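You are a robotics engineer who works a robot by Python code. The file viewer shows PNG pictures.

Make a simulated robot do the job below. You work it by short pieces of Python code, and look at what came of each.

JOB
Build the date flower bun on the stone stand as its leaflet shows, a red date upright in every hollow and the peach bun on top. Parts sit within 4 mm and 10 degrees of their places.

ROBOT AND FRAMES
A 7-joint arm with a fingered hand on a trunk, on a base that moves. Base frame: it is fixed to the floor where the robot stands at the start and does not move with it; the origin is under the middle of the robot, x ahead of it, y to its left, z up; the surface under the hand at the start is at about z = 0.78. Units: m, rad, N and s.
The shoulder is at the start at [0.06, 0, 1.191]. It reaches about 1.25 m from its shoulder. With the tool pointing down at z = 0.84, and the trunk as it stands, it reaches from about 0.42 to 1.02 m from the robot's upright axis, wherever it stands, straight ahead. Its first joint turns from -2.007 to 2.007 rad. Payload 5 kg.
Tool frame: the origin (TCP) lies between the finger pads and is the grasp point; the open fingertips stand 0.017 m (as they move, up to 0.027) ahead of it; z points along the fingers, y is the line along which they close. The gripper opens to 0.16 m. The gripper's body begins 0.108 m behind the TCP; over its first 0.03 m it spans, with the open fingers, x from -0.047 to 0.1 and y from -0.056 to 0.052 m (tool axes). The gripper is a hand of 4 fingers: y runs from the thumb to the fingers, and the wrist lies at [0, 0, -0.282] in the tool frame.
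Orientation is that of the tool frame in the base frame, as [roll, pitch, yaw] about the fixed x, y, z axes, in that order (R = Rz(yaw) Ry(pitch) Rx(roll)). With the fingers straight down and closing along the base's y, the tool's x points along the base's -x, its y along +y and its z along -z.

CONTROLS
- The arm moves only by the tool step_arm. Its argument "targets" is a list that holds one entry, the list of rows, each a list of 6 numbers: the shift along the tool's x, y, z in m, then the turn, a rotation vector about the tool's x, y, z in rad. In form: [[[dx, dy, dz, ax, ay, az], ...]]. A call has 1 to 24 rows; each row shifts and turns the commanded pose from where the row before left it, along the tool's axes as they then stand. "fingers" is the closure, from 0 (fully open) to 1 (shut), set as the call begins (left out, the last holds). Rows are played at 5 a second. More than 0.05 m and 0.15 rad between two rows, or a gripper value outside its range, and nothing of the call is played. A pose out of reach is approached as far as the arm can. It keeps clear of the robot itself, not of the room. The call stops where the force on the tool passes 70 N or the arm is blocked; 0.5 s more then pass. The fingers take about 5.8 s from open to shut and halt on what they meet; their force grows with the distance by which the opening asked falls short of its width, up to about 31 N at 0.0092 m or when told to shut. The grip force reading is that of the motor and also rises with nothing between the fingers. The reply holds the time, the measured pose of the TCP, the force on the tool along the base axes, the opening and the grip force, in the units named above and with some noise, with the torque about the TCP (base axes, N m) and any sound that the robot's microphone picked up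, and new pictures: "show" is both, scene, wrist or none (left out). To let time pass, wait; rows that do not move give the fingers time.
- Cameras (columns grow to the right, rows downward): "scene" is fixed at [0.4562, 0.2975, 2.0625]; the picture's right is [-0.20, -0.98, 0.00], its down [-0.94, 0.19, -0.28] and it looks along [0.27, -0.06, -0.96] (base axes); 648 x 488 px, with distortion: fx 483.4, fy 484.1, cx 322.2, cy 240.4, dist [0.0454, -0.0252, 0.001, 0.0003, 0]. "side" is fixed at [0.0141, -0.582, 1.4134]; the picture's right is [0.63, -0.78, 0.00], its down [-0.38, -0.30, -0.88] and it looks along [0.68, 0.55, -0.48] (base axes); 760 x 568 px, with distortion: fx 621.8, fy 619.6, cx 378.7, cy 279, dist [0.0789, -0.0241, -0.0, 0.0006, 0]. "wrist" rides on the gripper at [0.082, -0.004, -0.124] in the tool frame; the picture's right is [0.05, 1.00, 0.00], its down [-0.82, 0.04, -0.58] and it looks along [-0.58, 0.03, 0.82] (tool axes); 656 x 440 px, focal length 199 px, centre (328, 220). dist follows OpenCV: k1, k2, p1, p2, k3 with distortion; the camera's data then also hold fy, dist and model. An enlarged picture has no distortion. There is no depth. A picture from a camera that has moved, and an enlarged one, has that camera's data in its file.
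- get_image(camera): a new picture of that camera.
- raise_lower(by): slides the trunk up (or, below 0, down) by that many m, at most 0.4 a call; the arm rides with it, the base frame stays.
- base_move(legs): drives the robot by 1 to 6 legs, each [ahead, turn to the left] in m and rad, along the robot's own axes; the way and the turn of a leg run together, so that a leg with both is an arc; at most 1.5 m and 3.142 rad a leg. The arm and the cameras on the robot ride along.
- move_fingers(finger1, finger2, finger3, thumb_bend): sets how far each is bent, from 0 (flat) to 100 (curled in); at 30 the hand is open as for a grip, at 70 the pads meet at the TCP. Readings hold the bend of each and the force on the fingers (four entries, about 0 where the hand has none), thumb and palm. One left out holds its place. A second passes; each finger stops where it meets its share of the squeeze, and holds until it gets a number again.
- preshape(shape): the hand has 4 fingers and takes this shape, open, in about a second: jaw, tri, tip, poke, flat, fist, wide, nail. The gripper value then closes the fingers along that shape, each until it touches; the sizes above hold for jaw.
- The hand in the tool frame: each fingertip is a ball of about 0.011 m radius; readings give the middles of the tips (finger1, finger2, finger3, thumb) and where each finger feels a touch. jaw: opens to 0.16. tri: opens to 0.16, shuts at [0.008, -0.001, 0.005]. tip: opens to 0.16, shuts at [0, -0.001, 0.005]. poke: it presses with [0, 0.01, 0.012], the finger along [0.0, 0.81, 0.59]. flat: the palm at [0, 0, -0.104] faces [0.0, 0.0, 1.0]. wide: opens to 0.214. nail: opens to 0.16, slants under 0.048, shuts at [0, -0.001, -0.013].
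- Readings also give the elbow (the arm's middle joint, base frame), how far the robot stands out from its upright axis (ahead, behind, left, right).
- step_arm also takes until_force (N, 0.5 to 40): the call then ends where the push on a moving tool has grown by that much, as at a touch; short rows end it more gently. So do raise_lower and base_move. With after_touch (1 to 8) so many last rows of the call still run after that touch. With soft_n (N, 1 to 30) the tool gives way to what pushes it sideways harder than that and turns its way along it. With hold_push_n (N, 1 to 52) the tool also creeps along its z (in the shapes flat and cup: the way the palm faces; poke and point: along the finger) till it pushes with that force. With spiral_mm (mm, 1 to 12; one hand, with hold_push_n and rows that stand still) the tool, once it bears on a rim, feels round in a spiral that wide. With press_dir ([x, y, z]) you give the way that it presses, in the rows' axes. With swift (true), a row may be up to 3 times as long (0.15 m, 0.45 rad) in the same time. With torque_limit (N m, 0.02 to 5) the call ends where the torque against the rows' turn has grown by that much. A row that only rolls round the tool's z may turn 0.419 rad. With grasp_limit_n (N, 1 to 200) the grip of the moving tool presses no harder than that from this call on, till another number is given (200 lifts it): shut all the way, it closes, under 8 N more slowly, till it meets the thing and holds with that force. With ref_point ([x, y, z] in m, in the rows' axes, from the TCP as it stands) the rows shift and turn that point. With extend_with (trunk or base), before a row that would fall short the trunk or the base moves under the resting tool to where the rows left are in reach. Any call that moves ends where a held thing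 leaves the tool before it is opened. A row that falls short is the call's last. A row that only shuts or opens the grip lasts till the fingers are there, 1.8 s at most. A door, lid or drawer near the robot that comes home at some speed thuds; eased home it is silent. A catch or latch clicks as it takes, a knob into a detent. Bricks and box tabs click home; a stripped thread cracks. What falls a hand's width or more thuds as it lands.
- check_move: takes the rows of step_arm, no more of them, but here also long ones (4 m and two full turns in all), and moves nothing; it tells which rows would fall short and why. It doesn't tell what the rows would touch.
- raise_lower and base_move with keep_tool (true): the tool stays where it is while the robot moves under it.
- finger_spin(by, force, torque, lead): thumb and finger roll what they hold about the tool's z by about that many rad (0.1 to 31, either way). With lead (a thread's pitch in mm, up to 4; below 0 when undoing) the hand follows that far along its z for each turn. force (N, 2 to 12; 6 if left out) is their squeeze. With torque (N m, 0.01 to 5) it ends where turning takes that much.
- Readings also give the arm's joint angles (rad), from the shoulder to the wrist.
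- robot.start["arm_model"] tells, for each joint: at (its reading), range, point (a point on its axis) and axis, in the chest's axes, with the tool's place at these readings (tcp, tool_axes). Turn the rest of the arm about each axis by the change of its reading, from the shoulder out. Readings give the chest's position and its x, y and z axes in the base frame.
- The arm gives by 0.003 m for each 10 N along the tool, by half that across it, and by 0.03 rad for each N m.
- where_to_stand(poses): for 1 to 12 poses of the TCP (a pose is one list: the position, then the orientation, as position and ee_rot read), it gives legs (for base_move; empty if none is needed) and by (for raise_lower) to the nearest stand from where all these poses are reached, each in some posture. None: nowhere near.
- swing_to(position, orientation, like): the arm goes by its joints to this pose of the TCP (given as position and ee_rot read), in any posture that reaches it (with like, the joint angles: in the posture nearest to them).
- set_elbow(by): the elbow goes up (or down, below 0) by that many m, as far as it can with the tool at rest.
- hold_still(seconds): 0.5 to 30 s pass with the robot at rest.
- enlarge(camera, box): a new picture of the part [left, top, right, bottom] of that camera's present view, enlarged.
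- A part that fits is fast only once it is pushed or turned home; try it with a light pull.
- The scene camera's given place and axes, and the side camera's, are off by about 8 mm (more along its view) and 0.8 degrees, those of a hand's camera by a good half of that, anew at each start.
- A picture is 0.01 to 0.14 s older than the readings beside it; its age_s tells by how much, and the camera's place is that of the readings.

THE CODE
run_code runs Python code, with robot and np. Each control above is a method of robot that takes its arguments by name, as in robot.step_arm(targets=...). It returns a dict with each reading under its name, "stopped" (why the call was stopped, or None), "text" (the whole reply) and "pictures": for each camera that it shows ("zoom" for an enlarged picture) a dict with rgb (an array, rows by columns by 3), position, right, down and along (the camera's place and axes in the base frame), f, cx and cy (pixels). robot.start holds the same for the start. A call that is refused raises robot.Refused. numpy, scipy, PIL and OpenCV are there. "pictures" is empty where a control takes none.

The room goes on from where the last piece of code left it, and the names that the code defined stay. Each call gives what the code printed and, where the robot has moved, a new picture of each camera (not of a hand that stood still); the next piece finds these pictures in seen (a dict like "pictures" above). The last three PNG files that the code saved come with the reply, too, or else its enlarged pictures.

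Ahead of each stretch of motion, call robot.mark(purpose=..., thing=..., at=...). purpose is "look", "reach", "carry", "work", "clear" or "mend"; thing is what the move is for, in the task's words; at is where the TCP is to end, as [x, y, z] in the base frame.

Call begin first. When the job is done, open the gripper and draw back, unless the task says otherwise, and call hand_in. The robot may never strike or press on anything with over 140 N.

Request:
begin()

```text
The code runs in /workdir/runs/start0.
time_s: 0.0
position: [0.6635, -0.1613, 1.021]
ee_rot: [-3.141, 0.0, -3.141]
wrist_force: [0.0, -0.5, 0.0]
wrist_torque: [-0.01, -0.02, 0.02]
finger_gap: 0.1603
grip_force: 0.1
shape: jaw
bend: [30.0, 30.0, 30.0, 30.0]
finger forces: [0.0, 0.0, 0.0, 0.0, 0.1, 0.0]
fingertips: [[0.0293, 0.0902, 0.0064], [-0.0004, 0.09, 0.007], [-0.0302, 0.0897, 0.0069], [0.0005, -0.0919, 0.0045]]
joint angles: [0.574, 0.534, 0.4, 1.883, -0.284, 0.778, -1.592]
elbow: [0.3106, -0.1437, 1.6016]
trunk travel left (down, up): [-0.546, 0.444]
robot x, y, heading: [0.0004, -0.0018, -0.003]
stands out: [0.719, 0.31, 0.35, 0.35]
chest position: [-0.0005, -0.0006, 1.1917]
chest axes: [[1.0, 0.0, -0.0001], [0.0, 1.0, 0.0], [0.0001, 0.0, 1.0]]
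at 0 s; pictures: scene, wrist, side
```

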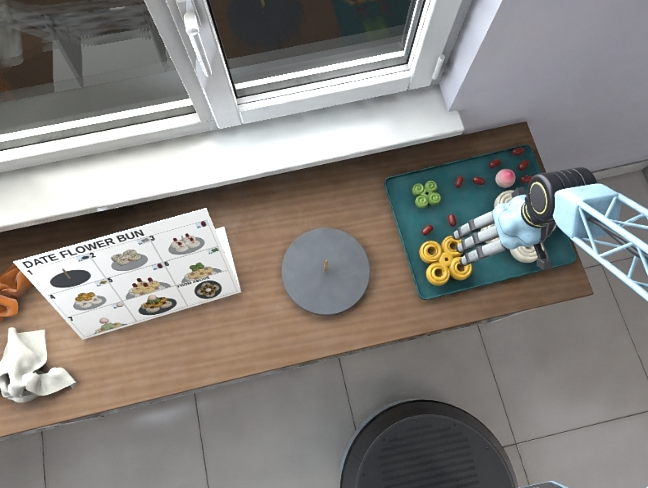

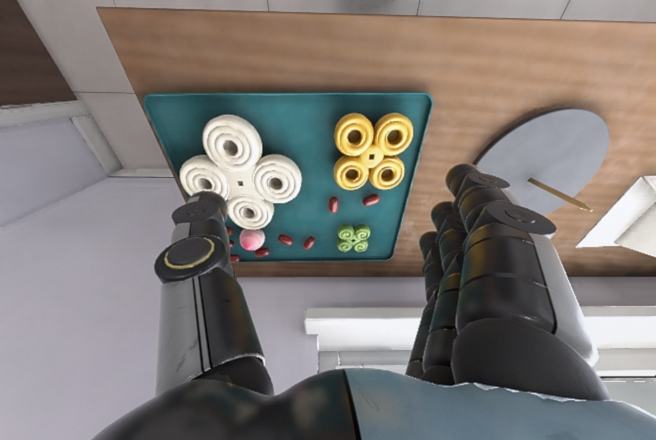

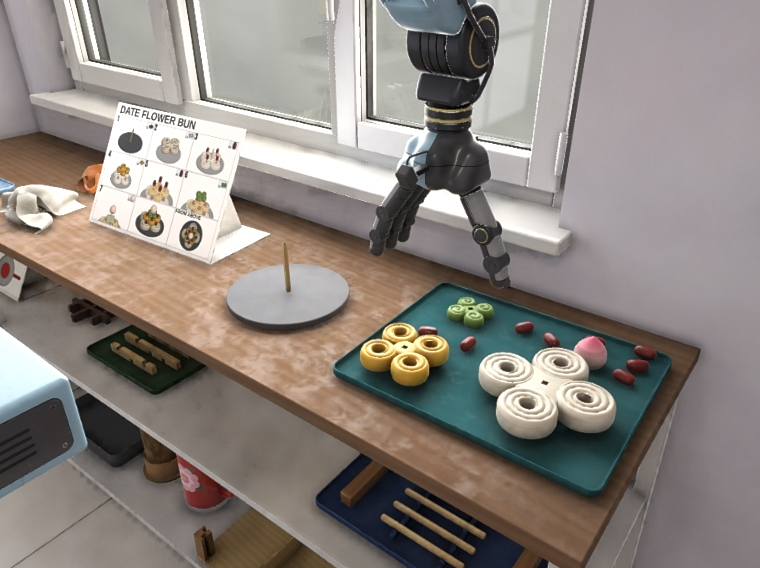

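```python
from PIL import Image
def sv(p,name):
    Image.fromarray(np.asarray(p['rgb']).astype(np.uint8)).save(name)
r=robot.enlarge(camera='scene',box=[10,195,250,345]); sv(r['pictures']['zoom'],'a.png'); print({k:v for k,v in r['pictures']['zoom'].items() if k!='rgb'}, r['pictures']['zoom']['rgb'].shape)
r=robot.enlarge(camera='side',box=[80,95,260,270]); sv(r['pictures']['zoom'],'b.png')
print(robot.start.keys())
print(robot.start['arm_model'])
```

```text
{'position': array([0.4562, 0.2975, 2.0625]), 'right': array([-0.2014, -0.9795,  0.    ]), 'down': array([-0.9409,  0.1934, -0.2779]), 'along': array([ 0.2722, -0.056 , -0.9606]), 'f': 1327.4, 'cx': 845.5, 'cy': 162.9, 'age_s': 0.111} (488, 648, 3)
dict_keys(['stopped', 'text', 'time_s', 'position', 'ee_rot', 'wrist_force', 'wrist_torque', 'finger_gap', 'grip_force', 'shape', 'bend', 'finger forces', 'fingertips', 'joint angles', 'elbow', 'trunk travel left (down, up)', 'robot x, y, heading', 'stands out', 'chest position', 'chest axes', 'pictures', 'arm_model'])
{'at': [0.57386, 0.53425, 0.39916, 1.88373, -0.28414, 0.77911, -1.59174], 'range': [[-1.95477, 1.95477], [-0.31416, 2.70526], [-2.56563, 2.56563], [0.03491, 2.56563], [-2.86234, 2.86234], [-2.00713, 2.00713], [-3.00197, 3.00197]], 'point': [[0.0599, 0.0, -0.0999], [0.0599, 0.0, 0.0001], [0.1239, -0.0414, 0.129], [0.3112, -0.1425, 0.4095], [0.4441, -0.1573, 0.3337], [0.6643, -0.1617, 0.1109], [0.6643, -0.1617, 0.0409]], 'axis': [[0.0001, 0.0, -1.0], [0.5429, 0.8398, 0.0], [0.4275, -0.2764, 0.8607], [0.2194, 0.9554, 0.1978], [0.7028, -0.0141, -0.7113], [0.0209, 0.9998, 0.0008], [0.0004, 0.0008, -1.0]], 'slides': [False, False, False, False, False, False, False], 'tcp': [0.6644, -0.1615, -0.1709], 'tool_axes': [[-1.0, 0.0, -0.0004], [0.0, 1.0, 0.0008], [0.0004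, 0.0008, -1.0]]}
at 0 s; pictures: a.png, b.png
```

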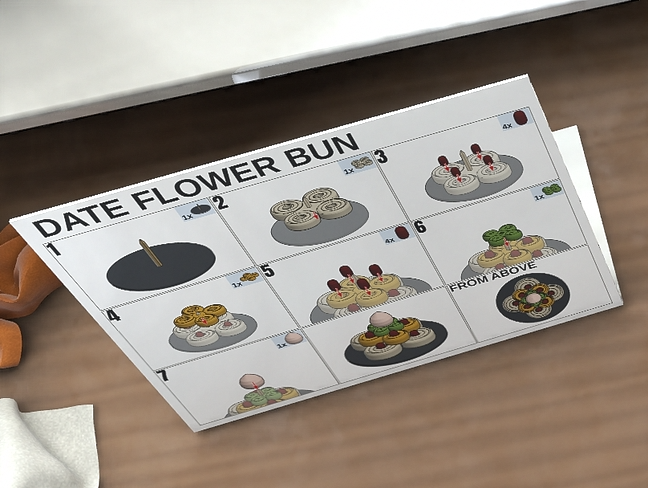

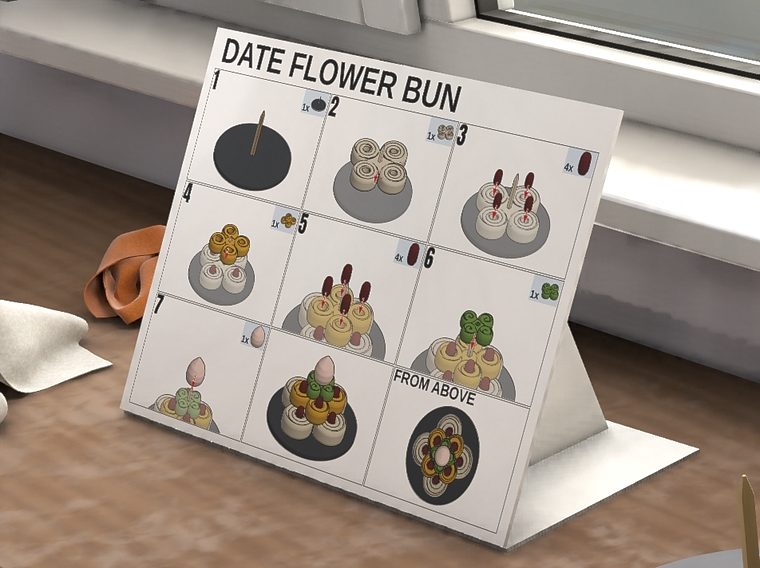

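```python
def zoom(cam,box,name=None):
    r=robot.enlarge(camera=cam,box=[int(b) for b in box]); p=r['pictures']['zoom']
    if name: sv(p,name)
    return p
zoom('side',[165,205,225,260],'a.png');zoom('side',[125,195,180,245],'b.png');zoom('scene',[180,268,240,310],'c.png');
```

```text
at 0 s; pictures: a.png, b.png, c.png
```

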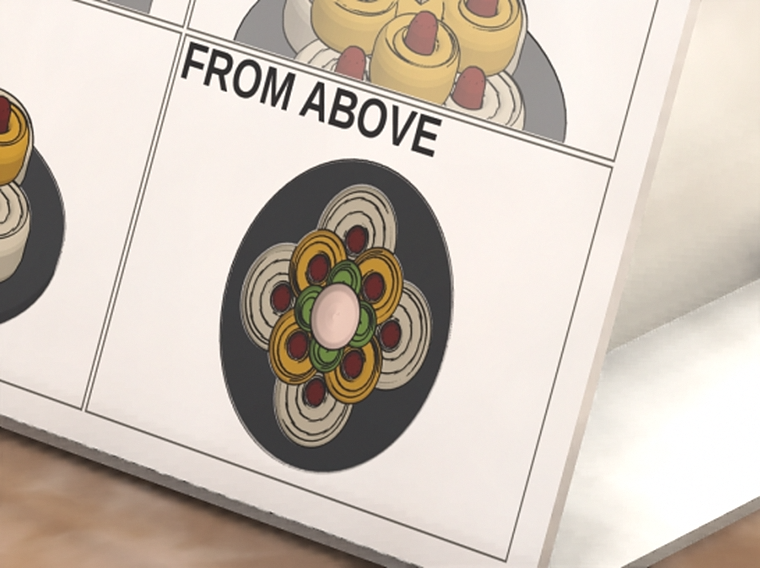

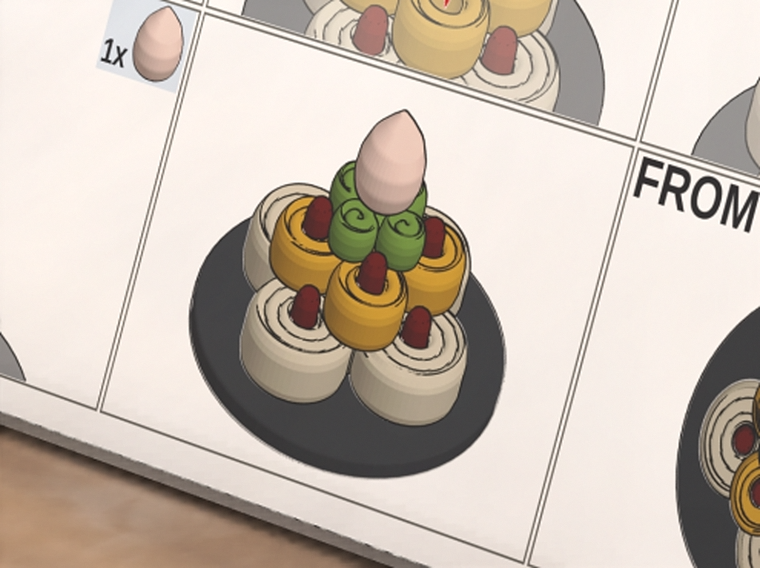

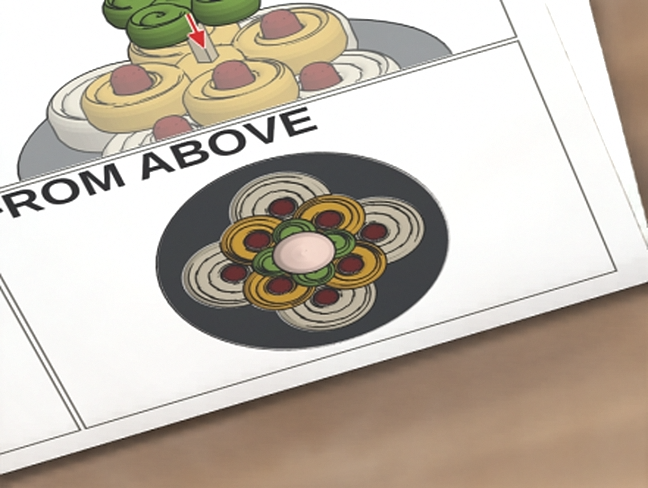

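```python
zoom('side',[140,120,240,185],'a.png');zoom('side',[95,145,185,215],'b.png');zoom('side',[160,165,235,230],'c.png');
```

```text
at 0 s; pictures: a.png, b.png, c.png
```

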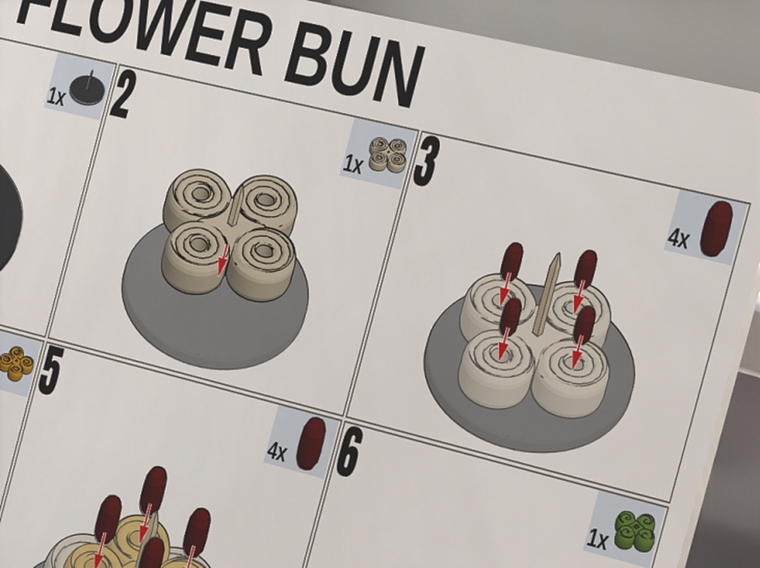

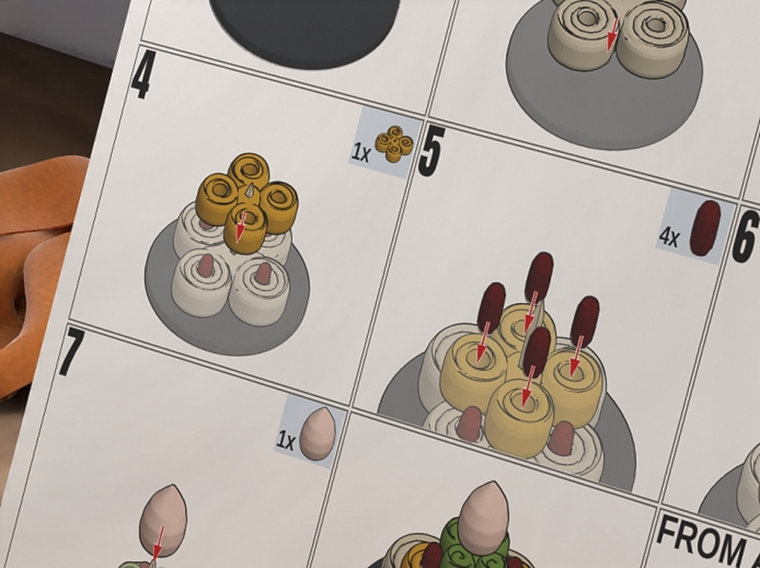

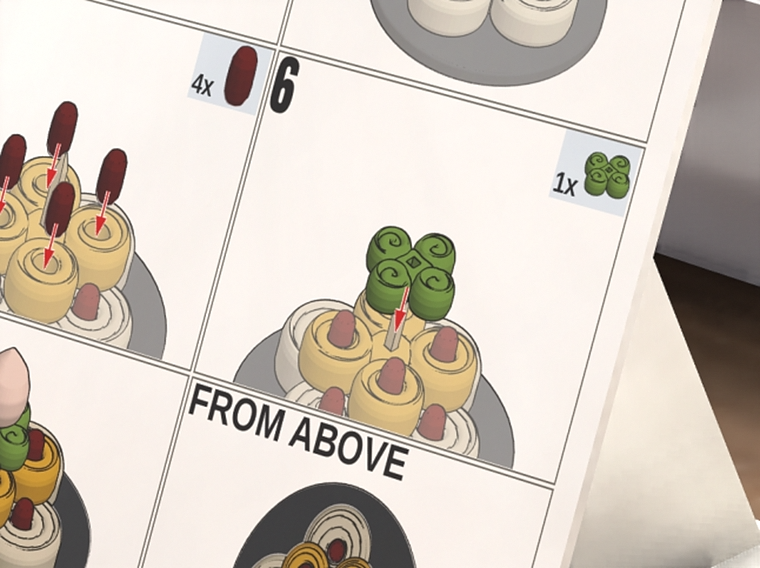

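```python
Z={}
Z['s_w']=zoom('side',[465,305,675,455],'a.png');Z['s_y']=zoom('side',[345,280,515,405],'b.png');Z['s_st']=zoom('side',[215,225,365,340],'c.png');
```

```text
at 0 s; pictures: a.png, b.png, c.png
```

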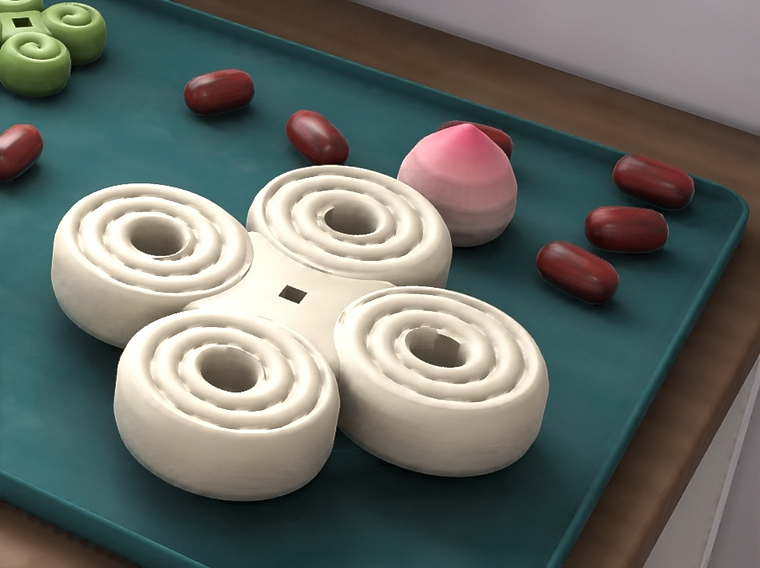

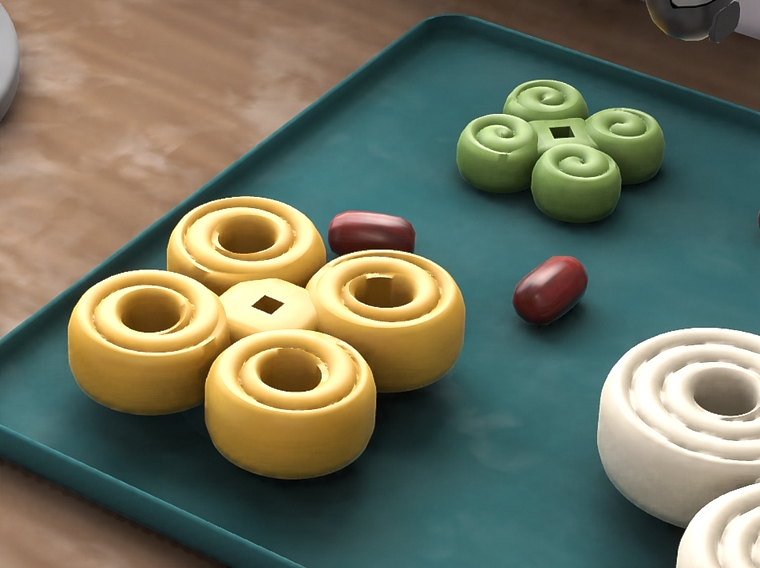

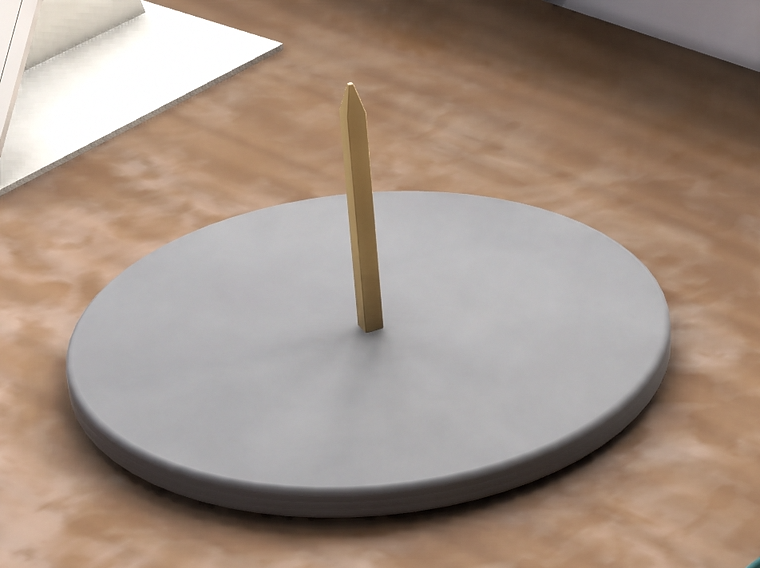

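```python
Z['c_t']=zoom('scene',[390,135,590,300],'a.png');Z['c_st']=zoom('scene',[260,220,395,322],'b.png');Z['w_t']=zoom('wrist',[160,90,440,280],'c.png');
print({k:v for k,v in robot.start['pictures']['wrist'].items() if k!='rgb'})
print({k:v for k,v in robot.start['pictures']['scene'].items() if k!='rgb'})
for k in Z: print(k,{k:v for k,v in Z[k].items() if k!='rgb'},Z[k]['rgb'].shape)
```

```text
{'position': array([ 0.5825, -0.1649,  1.1445]), 'right': array([-5.170e-02,  9.987e-01,  3.000e-04]), 'down': array([0.8144, 0.042 , 0.5787]), 'along': array([ 0.5779,  0.0301, -0.8155]), 'f': 198.8, 'cx': 328.0, 'cy': 220.0, 'age_s': 0.142}
{'position': array([0.4562, 0.2975, 2.0625]), 'right': array([-0.2014, -0.9795,  0.    ]), 'down': array([-0.9409,  0.1934, -0.2779]), 'along': array([ 0.2722, -0.056 , -0.9606]), 'f': 483.4, 'cx': 322.2, 'cy': 240.4, 'fy': 484.1, 'dist': array([ 0.0454, -0.0252,  0.001 ,  0.0003,  0.    ]), 'model': 'radial', 'age_s': 0.111}
s_w {'position': array([ 0.0141, -0.582 ,  1.4134]), 'right': array([ 0.6285, -0.7778,  0.    ]), 'down': array([-0.3765, -0.3043, -0.875 ]), 'along': array([ 0.6806,  0.55  , -0.4841]), 'f': 2297.6, 'cx': -316.4, 'cy': -87.3, 'age_s': 0.121} (568, 760, 3)
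s_y {'position': array([ 0.0141, -0.582 ,  1.4134]), 'right': array([ 0.6285, -0.7778,  0.    ]), 'down': array([-0.3765, -0.3043, -0.875 ]), 'along': array([ 0.6806,  0.55  , -0.4841]), 'f': 2789.2, 'cx': 150.9, 'cy': -0.8, 'age_s': 0.121} (568, 760, 3)
s_st {'position': array([ 0.0141, -0.582 ,  1.4134]), 'right': array([ 0.6285, -0.7778,  0.    ]), 'down': array([-0.3765, -0.3043, -0.875 ]), 'along': array([ 0.6806,  0.55  , -0.4841]), 'f': 3064.8, 'cx': 815.1, 'cy': 267.0, 'age_s': 0.121} (568, 760, 3)
c_t {'position': array([0.4562, 0.2975, 2.0625]), 'right': array([-0.2014, -0.9795,  0.    ]), 'down': array([-0.9409,  0.1934, -0.2779]), 'along': array([ 0.2722, -0.056 , -0.9606]), 'f': 1434.1, 'cx': -169.2, 'cy': 311.3, 'age_s': 0.111} (488, 648, 3)
c_st {'position': array([0.4562, 0.2975, 2.0625]), 'right': array([-0.2014, -0.9795,  0.    ]), 'down': array([-0.9409,  0.1934, -0.2779]), 'along': array([ 0.2722, -0.056 , -0.9606]), 'f': 2317.0, 'cx': 298.6, 'cy': 97.5, 'age_s': 0.111} (488, 648, 3)
w_t {'position': array([ 0.5825, -0.1649,  1.1445]), 'right': array([-5.170e-02,  9.987e-01,  3.000e-04]), 'down': array([0.8144, 0.042 , 0.5787]), 'along': array([ 0.5779,  0.0301, -0.8155]), 'f': 460.5, 'cx': 392.8, 'cy': 301.1, 'age_s': 0.142} (440, 656, 3)
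at 0 s; pictures: a.png, b.png, c.png
```

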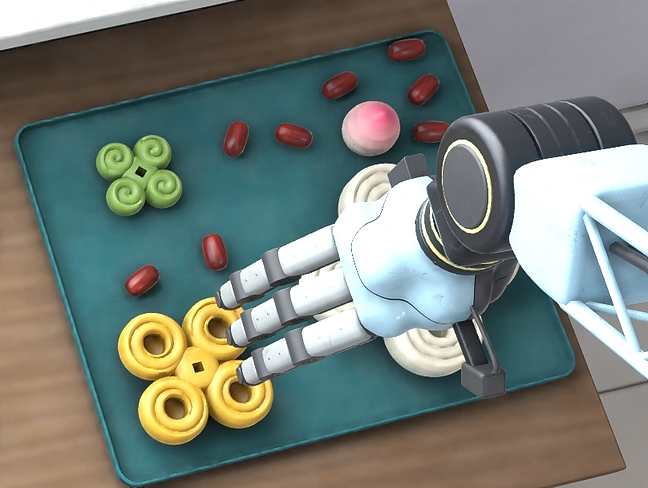

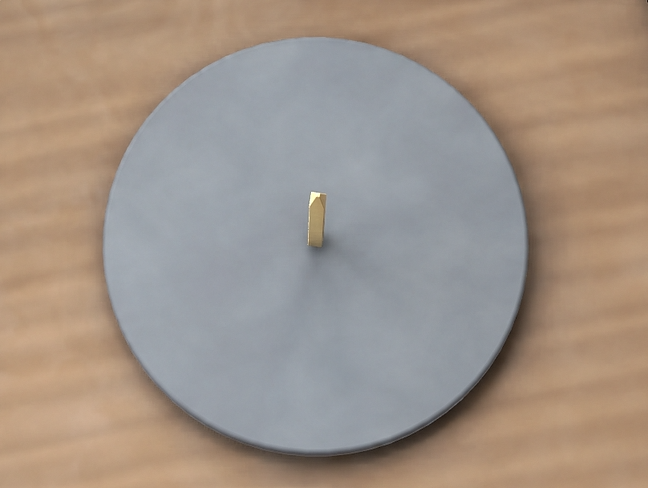

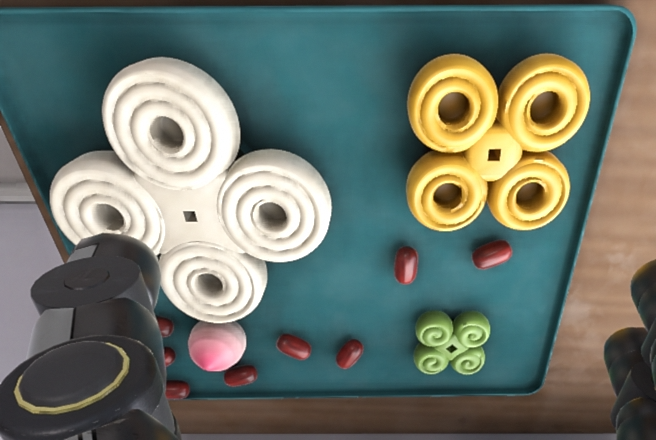

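```python
import cv2, pickle
from scipy.spatial.transform import Rotation as Rot
from scipy.optimize import least_squares
SZ={'scene':(648,488),'side':(760,568),'wrist':(656,440)}
def zc(cam,cx,cy,m=6,name=None):
    w,h=SZ[cam]; bw,bh=w/m,h/m
    l=int(round(min(max(cx-bw/2,0),w-bw))); t=int(round(min(max(cy-bh/2,0),h-bh)))
    p=zoom(cam,[l,t,min(w,l+round(bw)),min(h,t+round(bh))],name); p['cam']=cam
    p['pose']=(np.array(LAST['position']),np.array(LAST['ee_rot']))
    return p
LAST=robot.start
Z['s_wh']=zc('side',546,385,5,'a.png');Z['s_yh']=zc('side',404,350,6,'b.png');Z['s_sk']=zc('side',287,270,6,'c.png')
print(robot.start['position'],robot.start['ee_rot'],robot.start['joint angles'])
r=robot.get_image(camera='wrist'); print(r['text'])
```

```text
[0.6635, -0.1613, 1.021] [-3.141, 0.0, -3.141] [0.574, 0.534, 0.4, 1.883, -0.284, 0.778, -1.592]
taken
at 0 s; pictures: a.png, b.png, c.png
```

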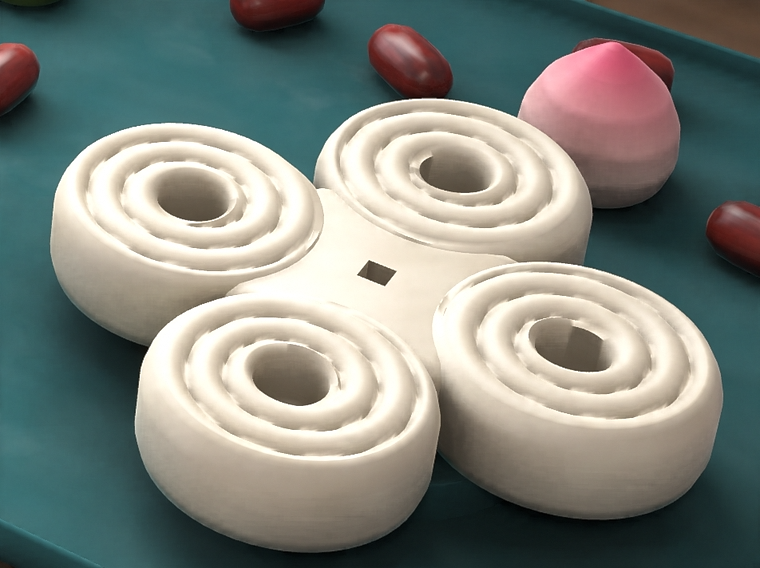

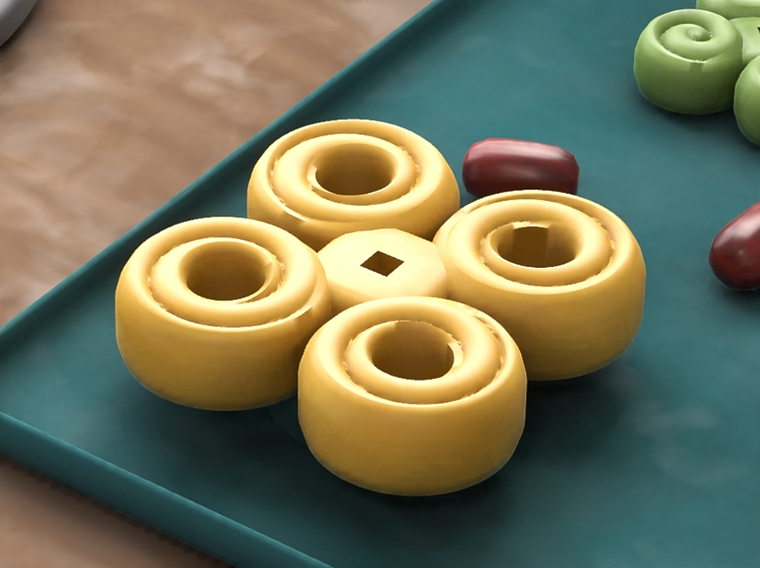

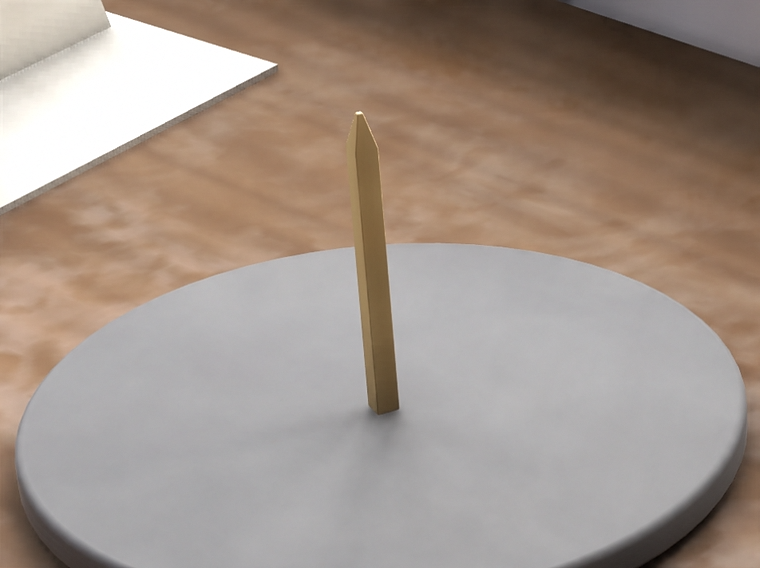

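```python
Z['w_wh']=zc('wrist',240,175,3.4,'a.png');Z['w_yh']=zc('wrist',372,153,5,'b.png');Z['w_sk']=zc('wrist',560,190,6,'c.png')
```

```text
at 0 s; pictures: a.png, b.png, c.png
```

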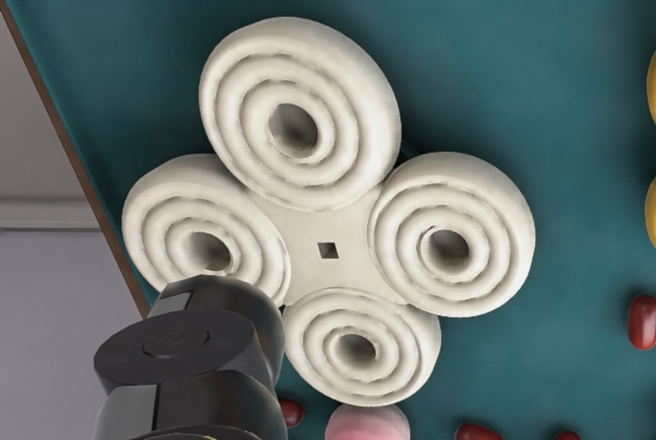

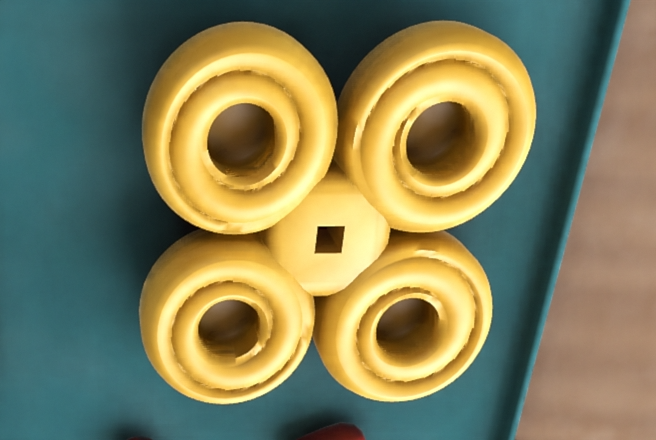

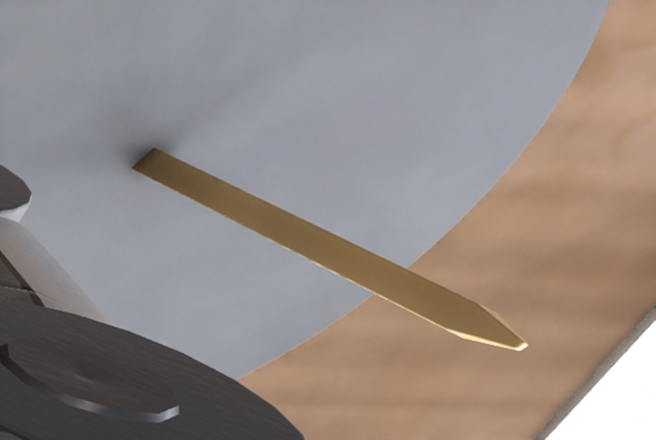

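```python
Z['c_yh']=zc('scene',445,255,6,'a.png');Z['c_gh']=zc('scene',440,200,6,'b.png');Z['c_d']=zc('scene',500,160,6,'c.png')
```

```text
at 0 s; pictures: a.png, b.png, c.png
```

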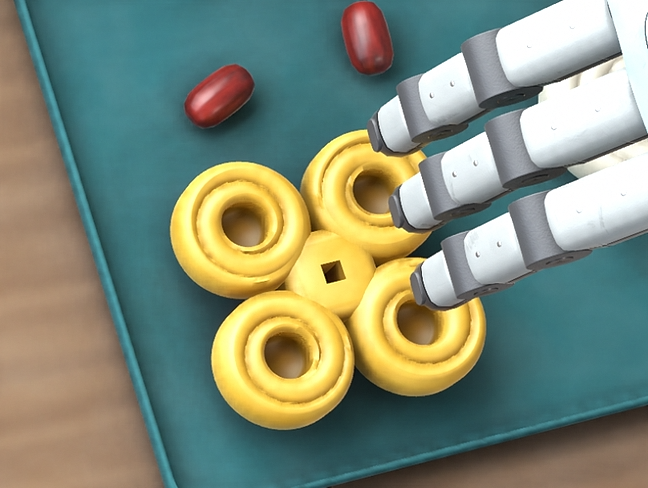

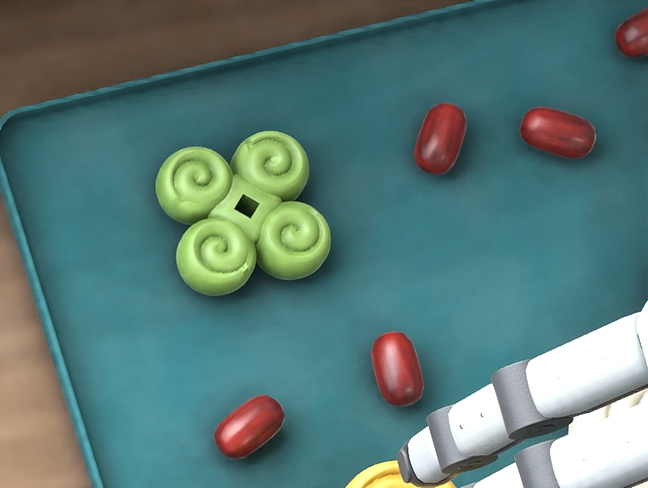

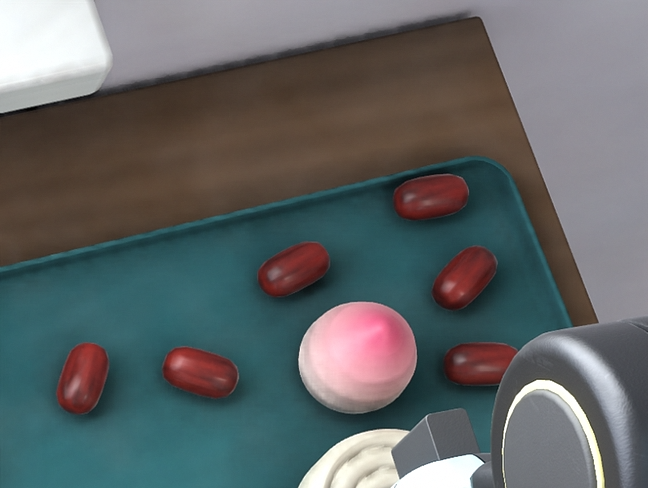

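```python
Z['c_sk']=zc('scene',326,266,12,'a.png');Z['s_gh']=zc('side',480,318,6,'b.png');Z['w_gh']=zc('wrist',330,230,5,'c.png')
```

```text
at 0 s; pictures: a.png, b.png, c.png
```

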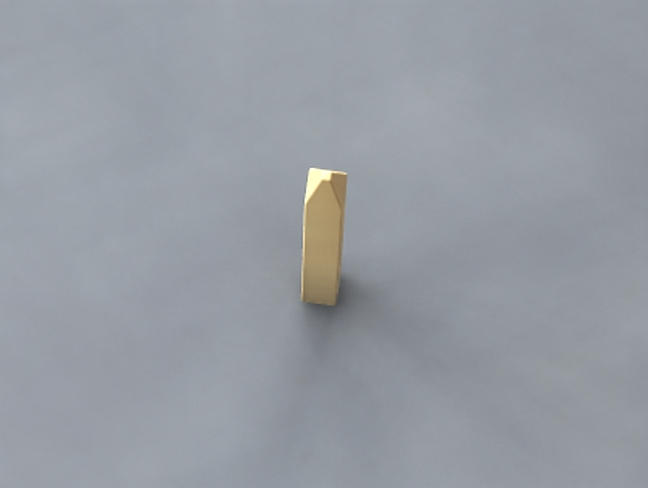

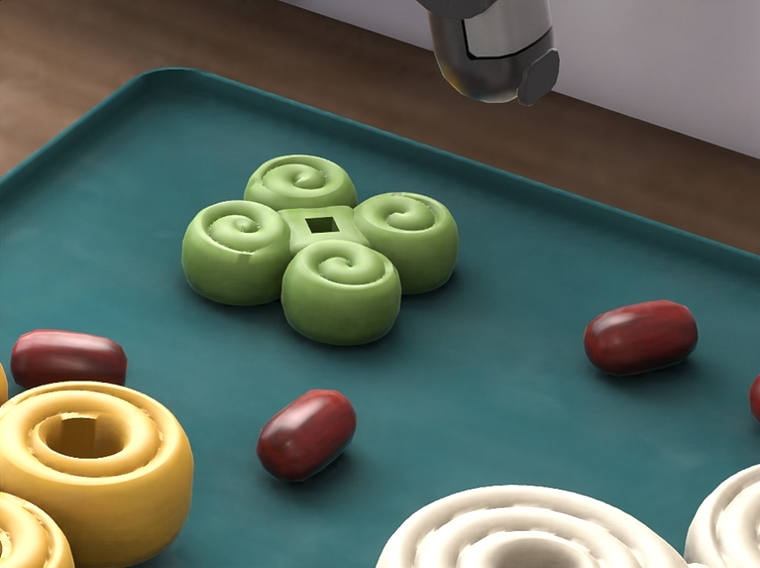

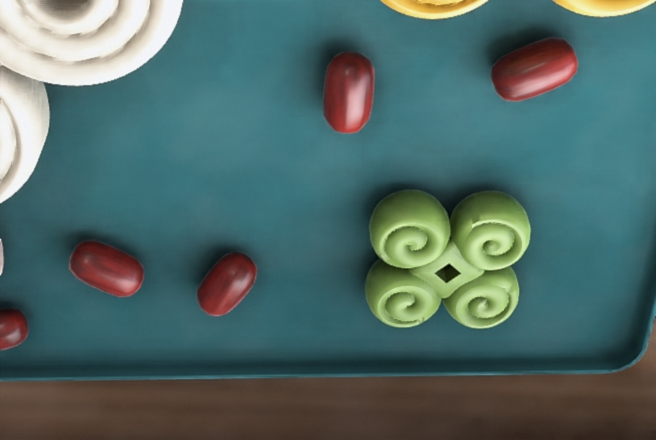

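```python
for k,p in Z.items():
    p['cam']={'s':'side','c':'scene','w':'wrist'}[k[0]]
CAMS=['scene','side','wrist']
CAL={c:np.zeros(7) for c in CAMS}
def campose(p,cal=None):
    cal=CAL if cal is None else cal
    if '_R' not in p:
        R=np.stack([p['right'],p['down'],p['along']],1); u,_,vt=np.linalg.svd(R); p['_R']=u@vt
    R=p['_R']; c=cal[p['cam']]
    return np.array(p['position'])+R@c[:3], R@Rot.from_rotvec(c[3:6]).as_matrix(), p['f']*(1+c[6])
def proj(p,X,cal=None):
    o,R,f=campose(p,cal); Y=(np.asarray(X)-o)@R
    return np.stack([p['cx']+f*Y[...,0]/Y[...,2],p['cy']+f*Y[...,1]/Y[...,2]],-1)
def ray(p,u,v):
    o,R,f=campose(p); d=R@np.array([(u-p['cx'])/f,(v-p['cy'])/f,1]); return o,d/np.linalg.norm(d)
def onz(p,u,v,z):
    o,d=ray(p,u,v); return o+d*(z-o[2])/d[2]
def tri(obs):
    A=np.zeros((3,3));b=np.zeros(3)
    for k,u,v in obs:
        o,d=ray(Z[k] if isinstance(k,str) else k,u,v); M=np.eye(3)-np.outer(d,d);A+=M;b+=M@o
    return np.linalg.solve(A,b)
OBS={
'wh':[('s_wh',377,273),('w_wh',328,250)],
'w+y':[('s_wh',194,194),('w_wh',449,247)],
'w+x':[('s_wh',456,169),('w_wh',357,349)],
'w-y':[('s_wh',571,345),('w_wh',208,250)],
'w-x':[('s_wh',291,373),('w_wh',293,130)],
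'yh':[('s_yh',382,263),('w_yh',329.5,239.5),('c_yh',332.5,272)],
'y++':[('c_yh',243,226),('w_yh',406,324),('s_yh',354,169)],
'y-+':[('c_yh',287,355),('w_yh',441,136),('s_yh',226,271)],
'y--':[('c_yh',420,323),('w_yh',241,139),('s_yh',412,350)],
'y+-':[('c_yh',375,191),('w_yh',228,325),('s_yh',538,244)],
'gh':[('c_gh',246.5,206),('s_gh',322,225),('w_gh',448,273)],
'tip':[('c_sk',326.5,176),('s_sk',359,113),('w_sk',523,346)],
'd1':[('c_gh',250,427),('w_gh',534.5,69.5),('s_gh',69,360)],
'd2':[('c_gh',397.5,369),('w_gh',349,92.5),('s_gh',307,435)],
'd3':[('c_gh',440.5,138.5),('w_gh',227,284),('s_gh',641,337.5)],
'd4':[('c_gh',558,133),('w_gh',106,268),('s_wh',410.5,62)],
'ptip':[('s_wh',615,43),('c_d',381,325)],
}
EXTRA=[]  # functions (P,cal)->residuals
def BA(verbose=True):
    global CAL,P
    names=list(OBS); 
    x0=np.concatenate([CAL[c] for c in CAMS]+[tri(OBS[n]) for n in names])
    sig={'scene':[.005,.005,.009]+[.008]*3+[.003],'side':[.005,.005,.009]+[.008]*3+[.003],'wrist':[.003,.003,.004]+[.005]*3+[.003]}
    def unpack(x):
        return {c:x[7*i:7*i+7] for i,c in enumerate(CAMS)},{n:x[21+3*i:24+3*i] for i,n in enumerate(names)}
    def res(x):
        cal,PP=unpack(x); r=[cal[c]/sig[c] for c in CAMS]
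        cp={}
        for n in names:
            for k,u,v in OBS[n]:
                p=Z[k]
                if k not in cp: cp[k]=campose(p,cal)
                o,R,f=cp[k]; Y=(PP[n]-o)@R
                e=np.array([p['cx']+f*Y[0]/Y[2]-u,p['cy']+f*Y[1]/Y[2]-v])
                s=np.hypot(1.0,0.0003*p['f']/np.linalg.norm(x0[21+3*names.index(n):24+3*names.index(n)]-p['position']))
                r.append(e/s)
        for fn in EXTRA: r.append(np.atleast_1d(fn(PP,cal)))
        return np.concatenate(r)
    s=least_squares(res,x0,x_scale=0.001,loss='soft_l1',f_scale=2)
    CAL,P=unpack(s.x)
    cov=np.linalg.inv(s.jac.T@s.jac); sd=np.sqrt(np.diag(cov))
    if verbose:
        print('cost',s.cost)
        for c in CAMS: print(c,np.round(CAL[c]*1000,1))
        for i,n in enumerate(names): print(n,np.round(P[n],4),'sd',np.round(sd[21+3*i:24+3*i]*1000,1),[tuple(np.round(proj(Z[k],P[n])-[u,v],1).tolist()) for k,u,v in OBS[n]])
np.set_printoptions(suppress=True,precision=4,linewidth=160)
BA()
```

```text
cost 24.567407517837175
scene [  2.1  -1.1  -5.   -9.    3.8 -11.7  -0.4]
side [-3.6  1.8  4.  -2.3 -2.5 -8.8  1. ]
wrist [-0.3  0.6  0.4 -1.6 -1.   3.4  0.8]
wh [ 0.736  -0.3067  0.8306] sd [4.  3.4 5. ] [(0.9, -0.6), (0.7, -1.1)]
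w+y [ 0.7324 -0.2465  0.8321] sd [4.  3.3 5. ] [(-1.7, 0.8), (-1.4, 1.9)]
w+x [ 0.7956 -0.303   0.8324] sd [4.3 3.5 5.1] [(-0.8, 0.6), (-0.6, 1.1)]
w-y [ 0.7378 -0.3654  0.8333] sd [4.  3.6 5. ] [(0.4, -0.3), (0.3, -0.5)]
w-x [ 0.6766 -0.3093  0.8327] sd [3.7 3.4 4.9] [(1.2, -0.6), (0.9, -1.1)]
yh [ 0.6822 -0.0899  0.8253] sd [3.7 3.2 5. ] [(0.7, -1.4), (-1.4, -1.3), (-1.9, 0.4)]
y++ [ 0.7098 -0.0584  0.8267] sd [3.9 3.3 5.1] [(2.8, -1.1), (1.5, 1.7), (-1.5, 2.3)]
y-+ [ 0.6497 -0.0616  0.8268] sd [3.6 3.2 4.9] [(0.7, 0.1), (0.1, 0.9), (-0.7, 0.5)]
y-- [ 0.6528 -0.1218  0.8277] sd [3.6 3.1 4.9] [(0.1, -1.0), (0.6, -0.7), (0.3, 0.1)]
y+- [ 0.7135 -0.1186  0.8267] sd [3.9 3.2 5. ] [(1.0, 0.8), (0.2, 3.1), (-1.0, 1.1)]
gh [ 0.8786 -0.0928  0.8054] sd [4.8 3.4 5.5] [(-0.4, 0.4), (0.3, -0.4), (-0.3, -0.2)]
tip [0.7206 0.2255 0.9015] sd [4.  4.2 4.8] [(-0.4, -0.3), (1.1, -0.3), (0.2, -0.7)]
d1 [ 0.7765 -0.07    0.7982] sd [4.2 3.3 5.4] [(-0.2, 0.3), (-0.4, 0.3), (-0.2, -0.1)]
d2 [ 0.791  -0.1434  0.7968] sd [4.3 3.3 5.4] [(-1.2, 0.5), (-1.0, -0.8), (0.6, -0.9)]
d3 [ 0.8971 -0.1933  0.7973] sd [4.9 3.5 5.6] [(-0.5, 0.1), (-0.4, -0.6), (0.3, -0.5)]
d4 [ 0.8889 -0.2481  0.7987] sd [4.9 3.5 5.6] [(0.4, -0.2), (0.5, 0.0), (-0.1, 0.1)]
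ptip [ 0.8813 -0.317   0.8408] sd [4.8 3.6 5.3] [(-0.2, 0.1), (0.1, -0.2)]
at 0 s; pictures: none, as the robot has not moved
```

```python
def sq(k,pts,z):
    Q=np.array([onz(Z[k],u,v,z) for u,v in pts]); E=np.roll(Q,-1,0)-Q
    print(k,'centre',Q.mean(0),'sides',np.linalg.norm(E,axis=1)*1000,'ang',(np.degrees(np.arctan2(E[:,1],E[:,0]))+45)%90-45)
sq('s_wh',[(369,260),(397,269.5),(385,286),(357,276)],P['wh'][2])
sq('s_yh',[(378,250),(404.5,261),(386.5,277),(359.5,266)],P['yh'][2])
sq('w_yh',[(317,226),(344.5,226),(342,253),(315,253)],P['yh'][2])
sq('c_gh',[(243,193),(259.5,202.5),(250,219),(233,209)],P['gh'][2])
for grp,c in [(['w+x','w+y','w-x','w-y'],'wh'),(['y++','y-+','y--','y+-'],'yh')]:
    for n in grp:
        d=P[n]-P[c]; print(n,np.hypot(d[0],d[1]),np.degrees(np.arctan2(d[1],d[0])))
# skewer
o,d=ray(Z['s_sk'],383.5,407); t=np.dot(P['tip'][:2]-o[:2],d[:2])/np.dot(d[:2],d[:2]); B=o+t*d; print('skewer base',B)
o,d=ray(Z['s_sk'],362,148); t=np.dot(P['tip'][:2]-o[:2],d[:2])/np.dot(d[:2],d[:2]); S=o+t*d; print('shoulder',S)
def edge(k,a,b,z):
    A=onz(Z[k],*a,z);Bb=onz(Z[k],*b,z);e=Bb-A; print(k,A,Bb,np.linalg.norm(e)*1000,np.degrees(np.arctan2(e[1],e[0])))
edge('c_sk',(301,301.5),(335,305),B[2]);edge('c_sk',(309.5,168),(347,172),S[2])
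edge('w_sk',(133,168),(155,148),B[2]);edge('s_sk',(379,414),(399,409),B[2]);edge('s_sk',(379,414),(369,406),B[2])
# ortho view
def ortho(p,z,x0,x1,y0,y1,s=0.0005):
    xs=np.arange(x1,x0,-s);ys=np.arange(y1,y0,-s)
    X,Y=np.meshgrid(xs,ys,indexing='ij'); uv=proj(p,np.stack([X,Y,np.full_like(X,z)],-1)).astype(np.float32)
    return cv2.remap(np.asarray(p['rgb']).astype(np.uint8),uv[...,0]-.5,uv[...,1]-.5,cv2.INTER_CUBIC)
def grid(im,x0,x1,y0,y1,s,st=0.05):
    im=im.copy()
    for x in np.arange(np.ceil(x0/st)*st,x1,st):
        r=int((x1-x)/s);cv2.line(im,(0,r),(im.shape[1],r),(255,255,255),1);cv2.putText(im,'%.2f'%x,(2,r-2),0,0.4,(255,255,0))
    for y in np.arange(np.ceil(y0/st)*st,y1,st):
        c=int((y1-y)/s);cv2.line(im,(c,0),(c,im.shape[0]),(255,255,255),1);cv2.putText(im,'%.2f'%y,(c+2,12),0,0.4,(255,255,0))
    return im
im=ortho(Z['c_t'],0.798,0.56,1.06,-0.50,0.02);Image.fromarray(grid(im,0.56,1.06,-0.5,0.02,0.0005)).save('a.png')
edge('c_st',(104,250),(528,250),B[2])
print('table corner',onz(Z['c_d'],481,17,0.785))
Z['c_sill']=zc('scene',460,120,4,'b.png');Z['s_sill']=zc('side',600,285,3,'c.png')
```

```text
s_wh centre [ 0.7356 -0.3065  0.8306] sides [8.5312 9.4302 8.5488 9.2429] ang [8.0422 4.5723 6.7774 4.4051]
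s_yh centre [ 0.6814 -0.0903  0.8253] sides [8.6271 9.0419 8.6792 9.1605] ang [3.3073 4.6406 4.0969 4.3021]
w_yh centre [ 0.6826 -0.0894  0.8253] sides [8.7728 8.7003 8.7502 8.701 ] ang [2.7469 5.2474 2.7447 5.3964]
c_gh centre [ 0.8788 -0.093   0.8054] sides [8.7372 9.5049 9.0386 9.419 ] ang [-43.42   -41.9386 -43.9453 -43.756 ]
w+x 0.059693774703765336 3.4930023613442813
w+y 0.0602230524041496 93.43744186720697
w-x 0.05943218111353851 -177.42678394908197
w-y 0.05878502808199528 -88.1923585846171
y++ 0.041922047339877686 48.853045447178154
y-+ 0.04313333773496194 138.89054915535087
y-- 0.0433551512361569 -132.6752099172045
y+- 0.042469099229475185 -42.55122428730171
skewer base [0.721  0.2252 0.7944]
shoulder [0.7205 0.2257 0.8892]
c_sk [0.7175 0.2303 0.7944] [0.7153 0.2229 0.7944] 7.703060741301314 -106.9443945508753
c_sk [0.7257 0.2279 0.8892] [0.7234 0.2203 0.8892] 7.916979650229331 -107.18995026770514
w_sk [0.7233 0.2204 0.7944] [0.7164 0.223  0.7944] 7.345109492317784 158.92252597399212
s_sk [0.7169 0.223  0.7944] [0.7234 0.2203 0.7944] 6.980465379622142 -22.27996781513457
s_sk [0.7169 0.223  0.7944] [0.7184 0.2293 0.7944] 6.501432506106101 76.68002744756302
c_st [0.7367 0.3428 0.7944] [0.6915 0.1094 0.7944] 237.68516423180148 -100.94923444870722
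table corner [ 1.0484 -0.441   0.785 ]
at 0 s; pictures: a.png, b.png, c.png
```

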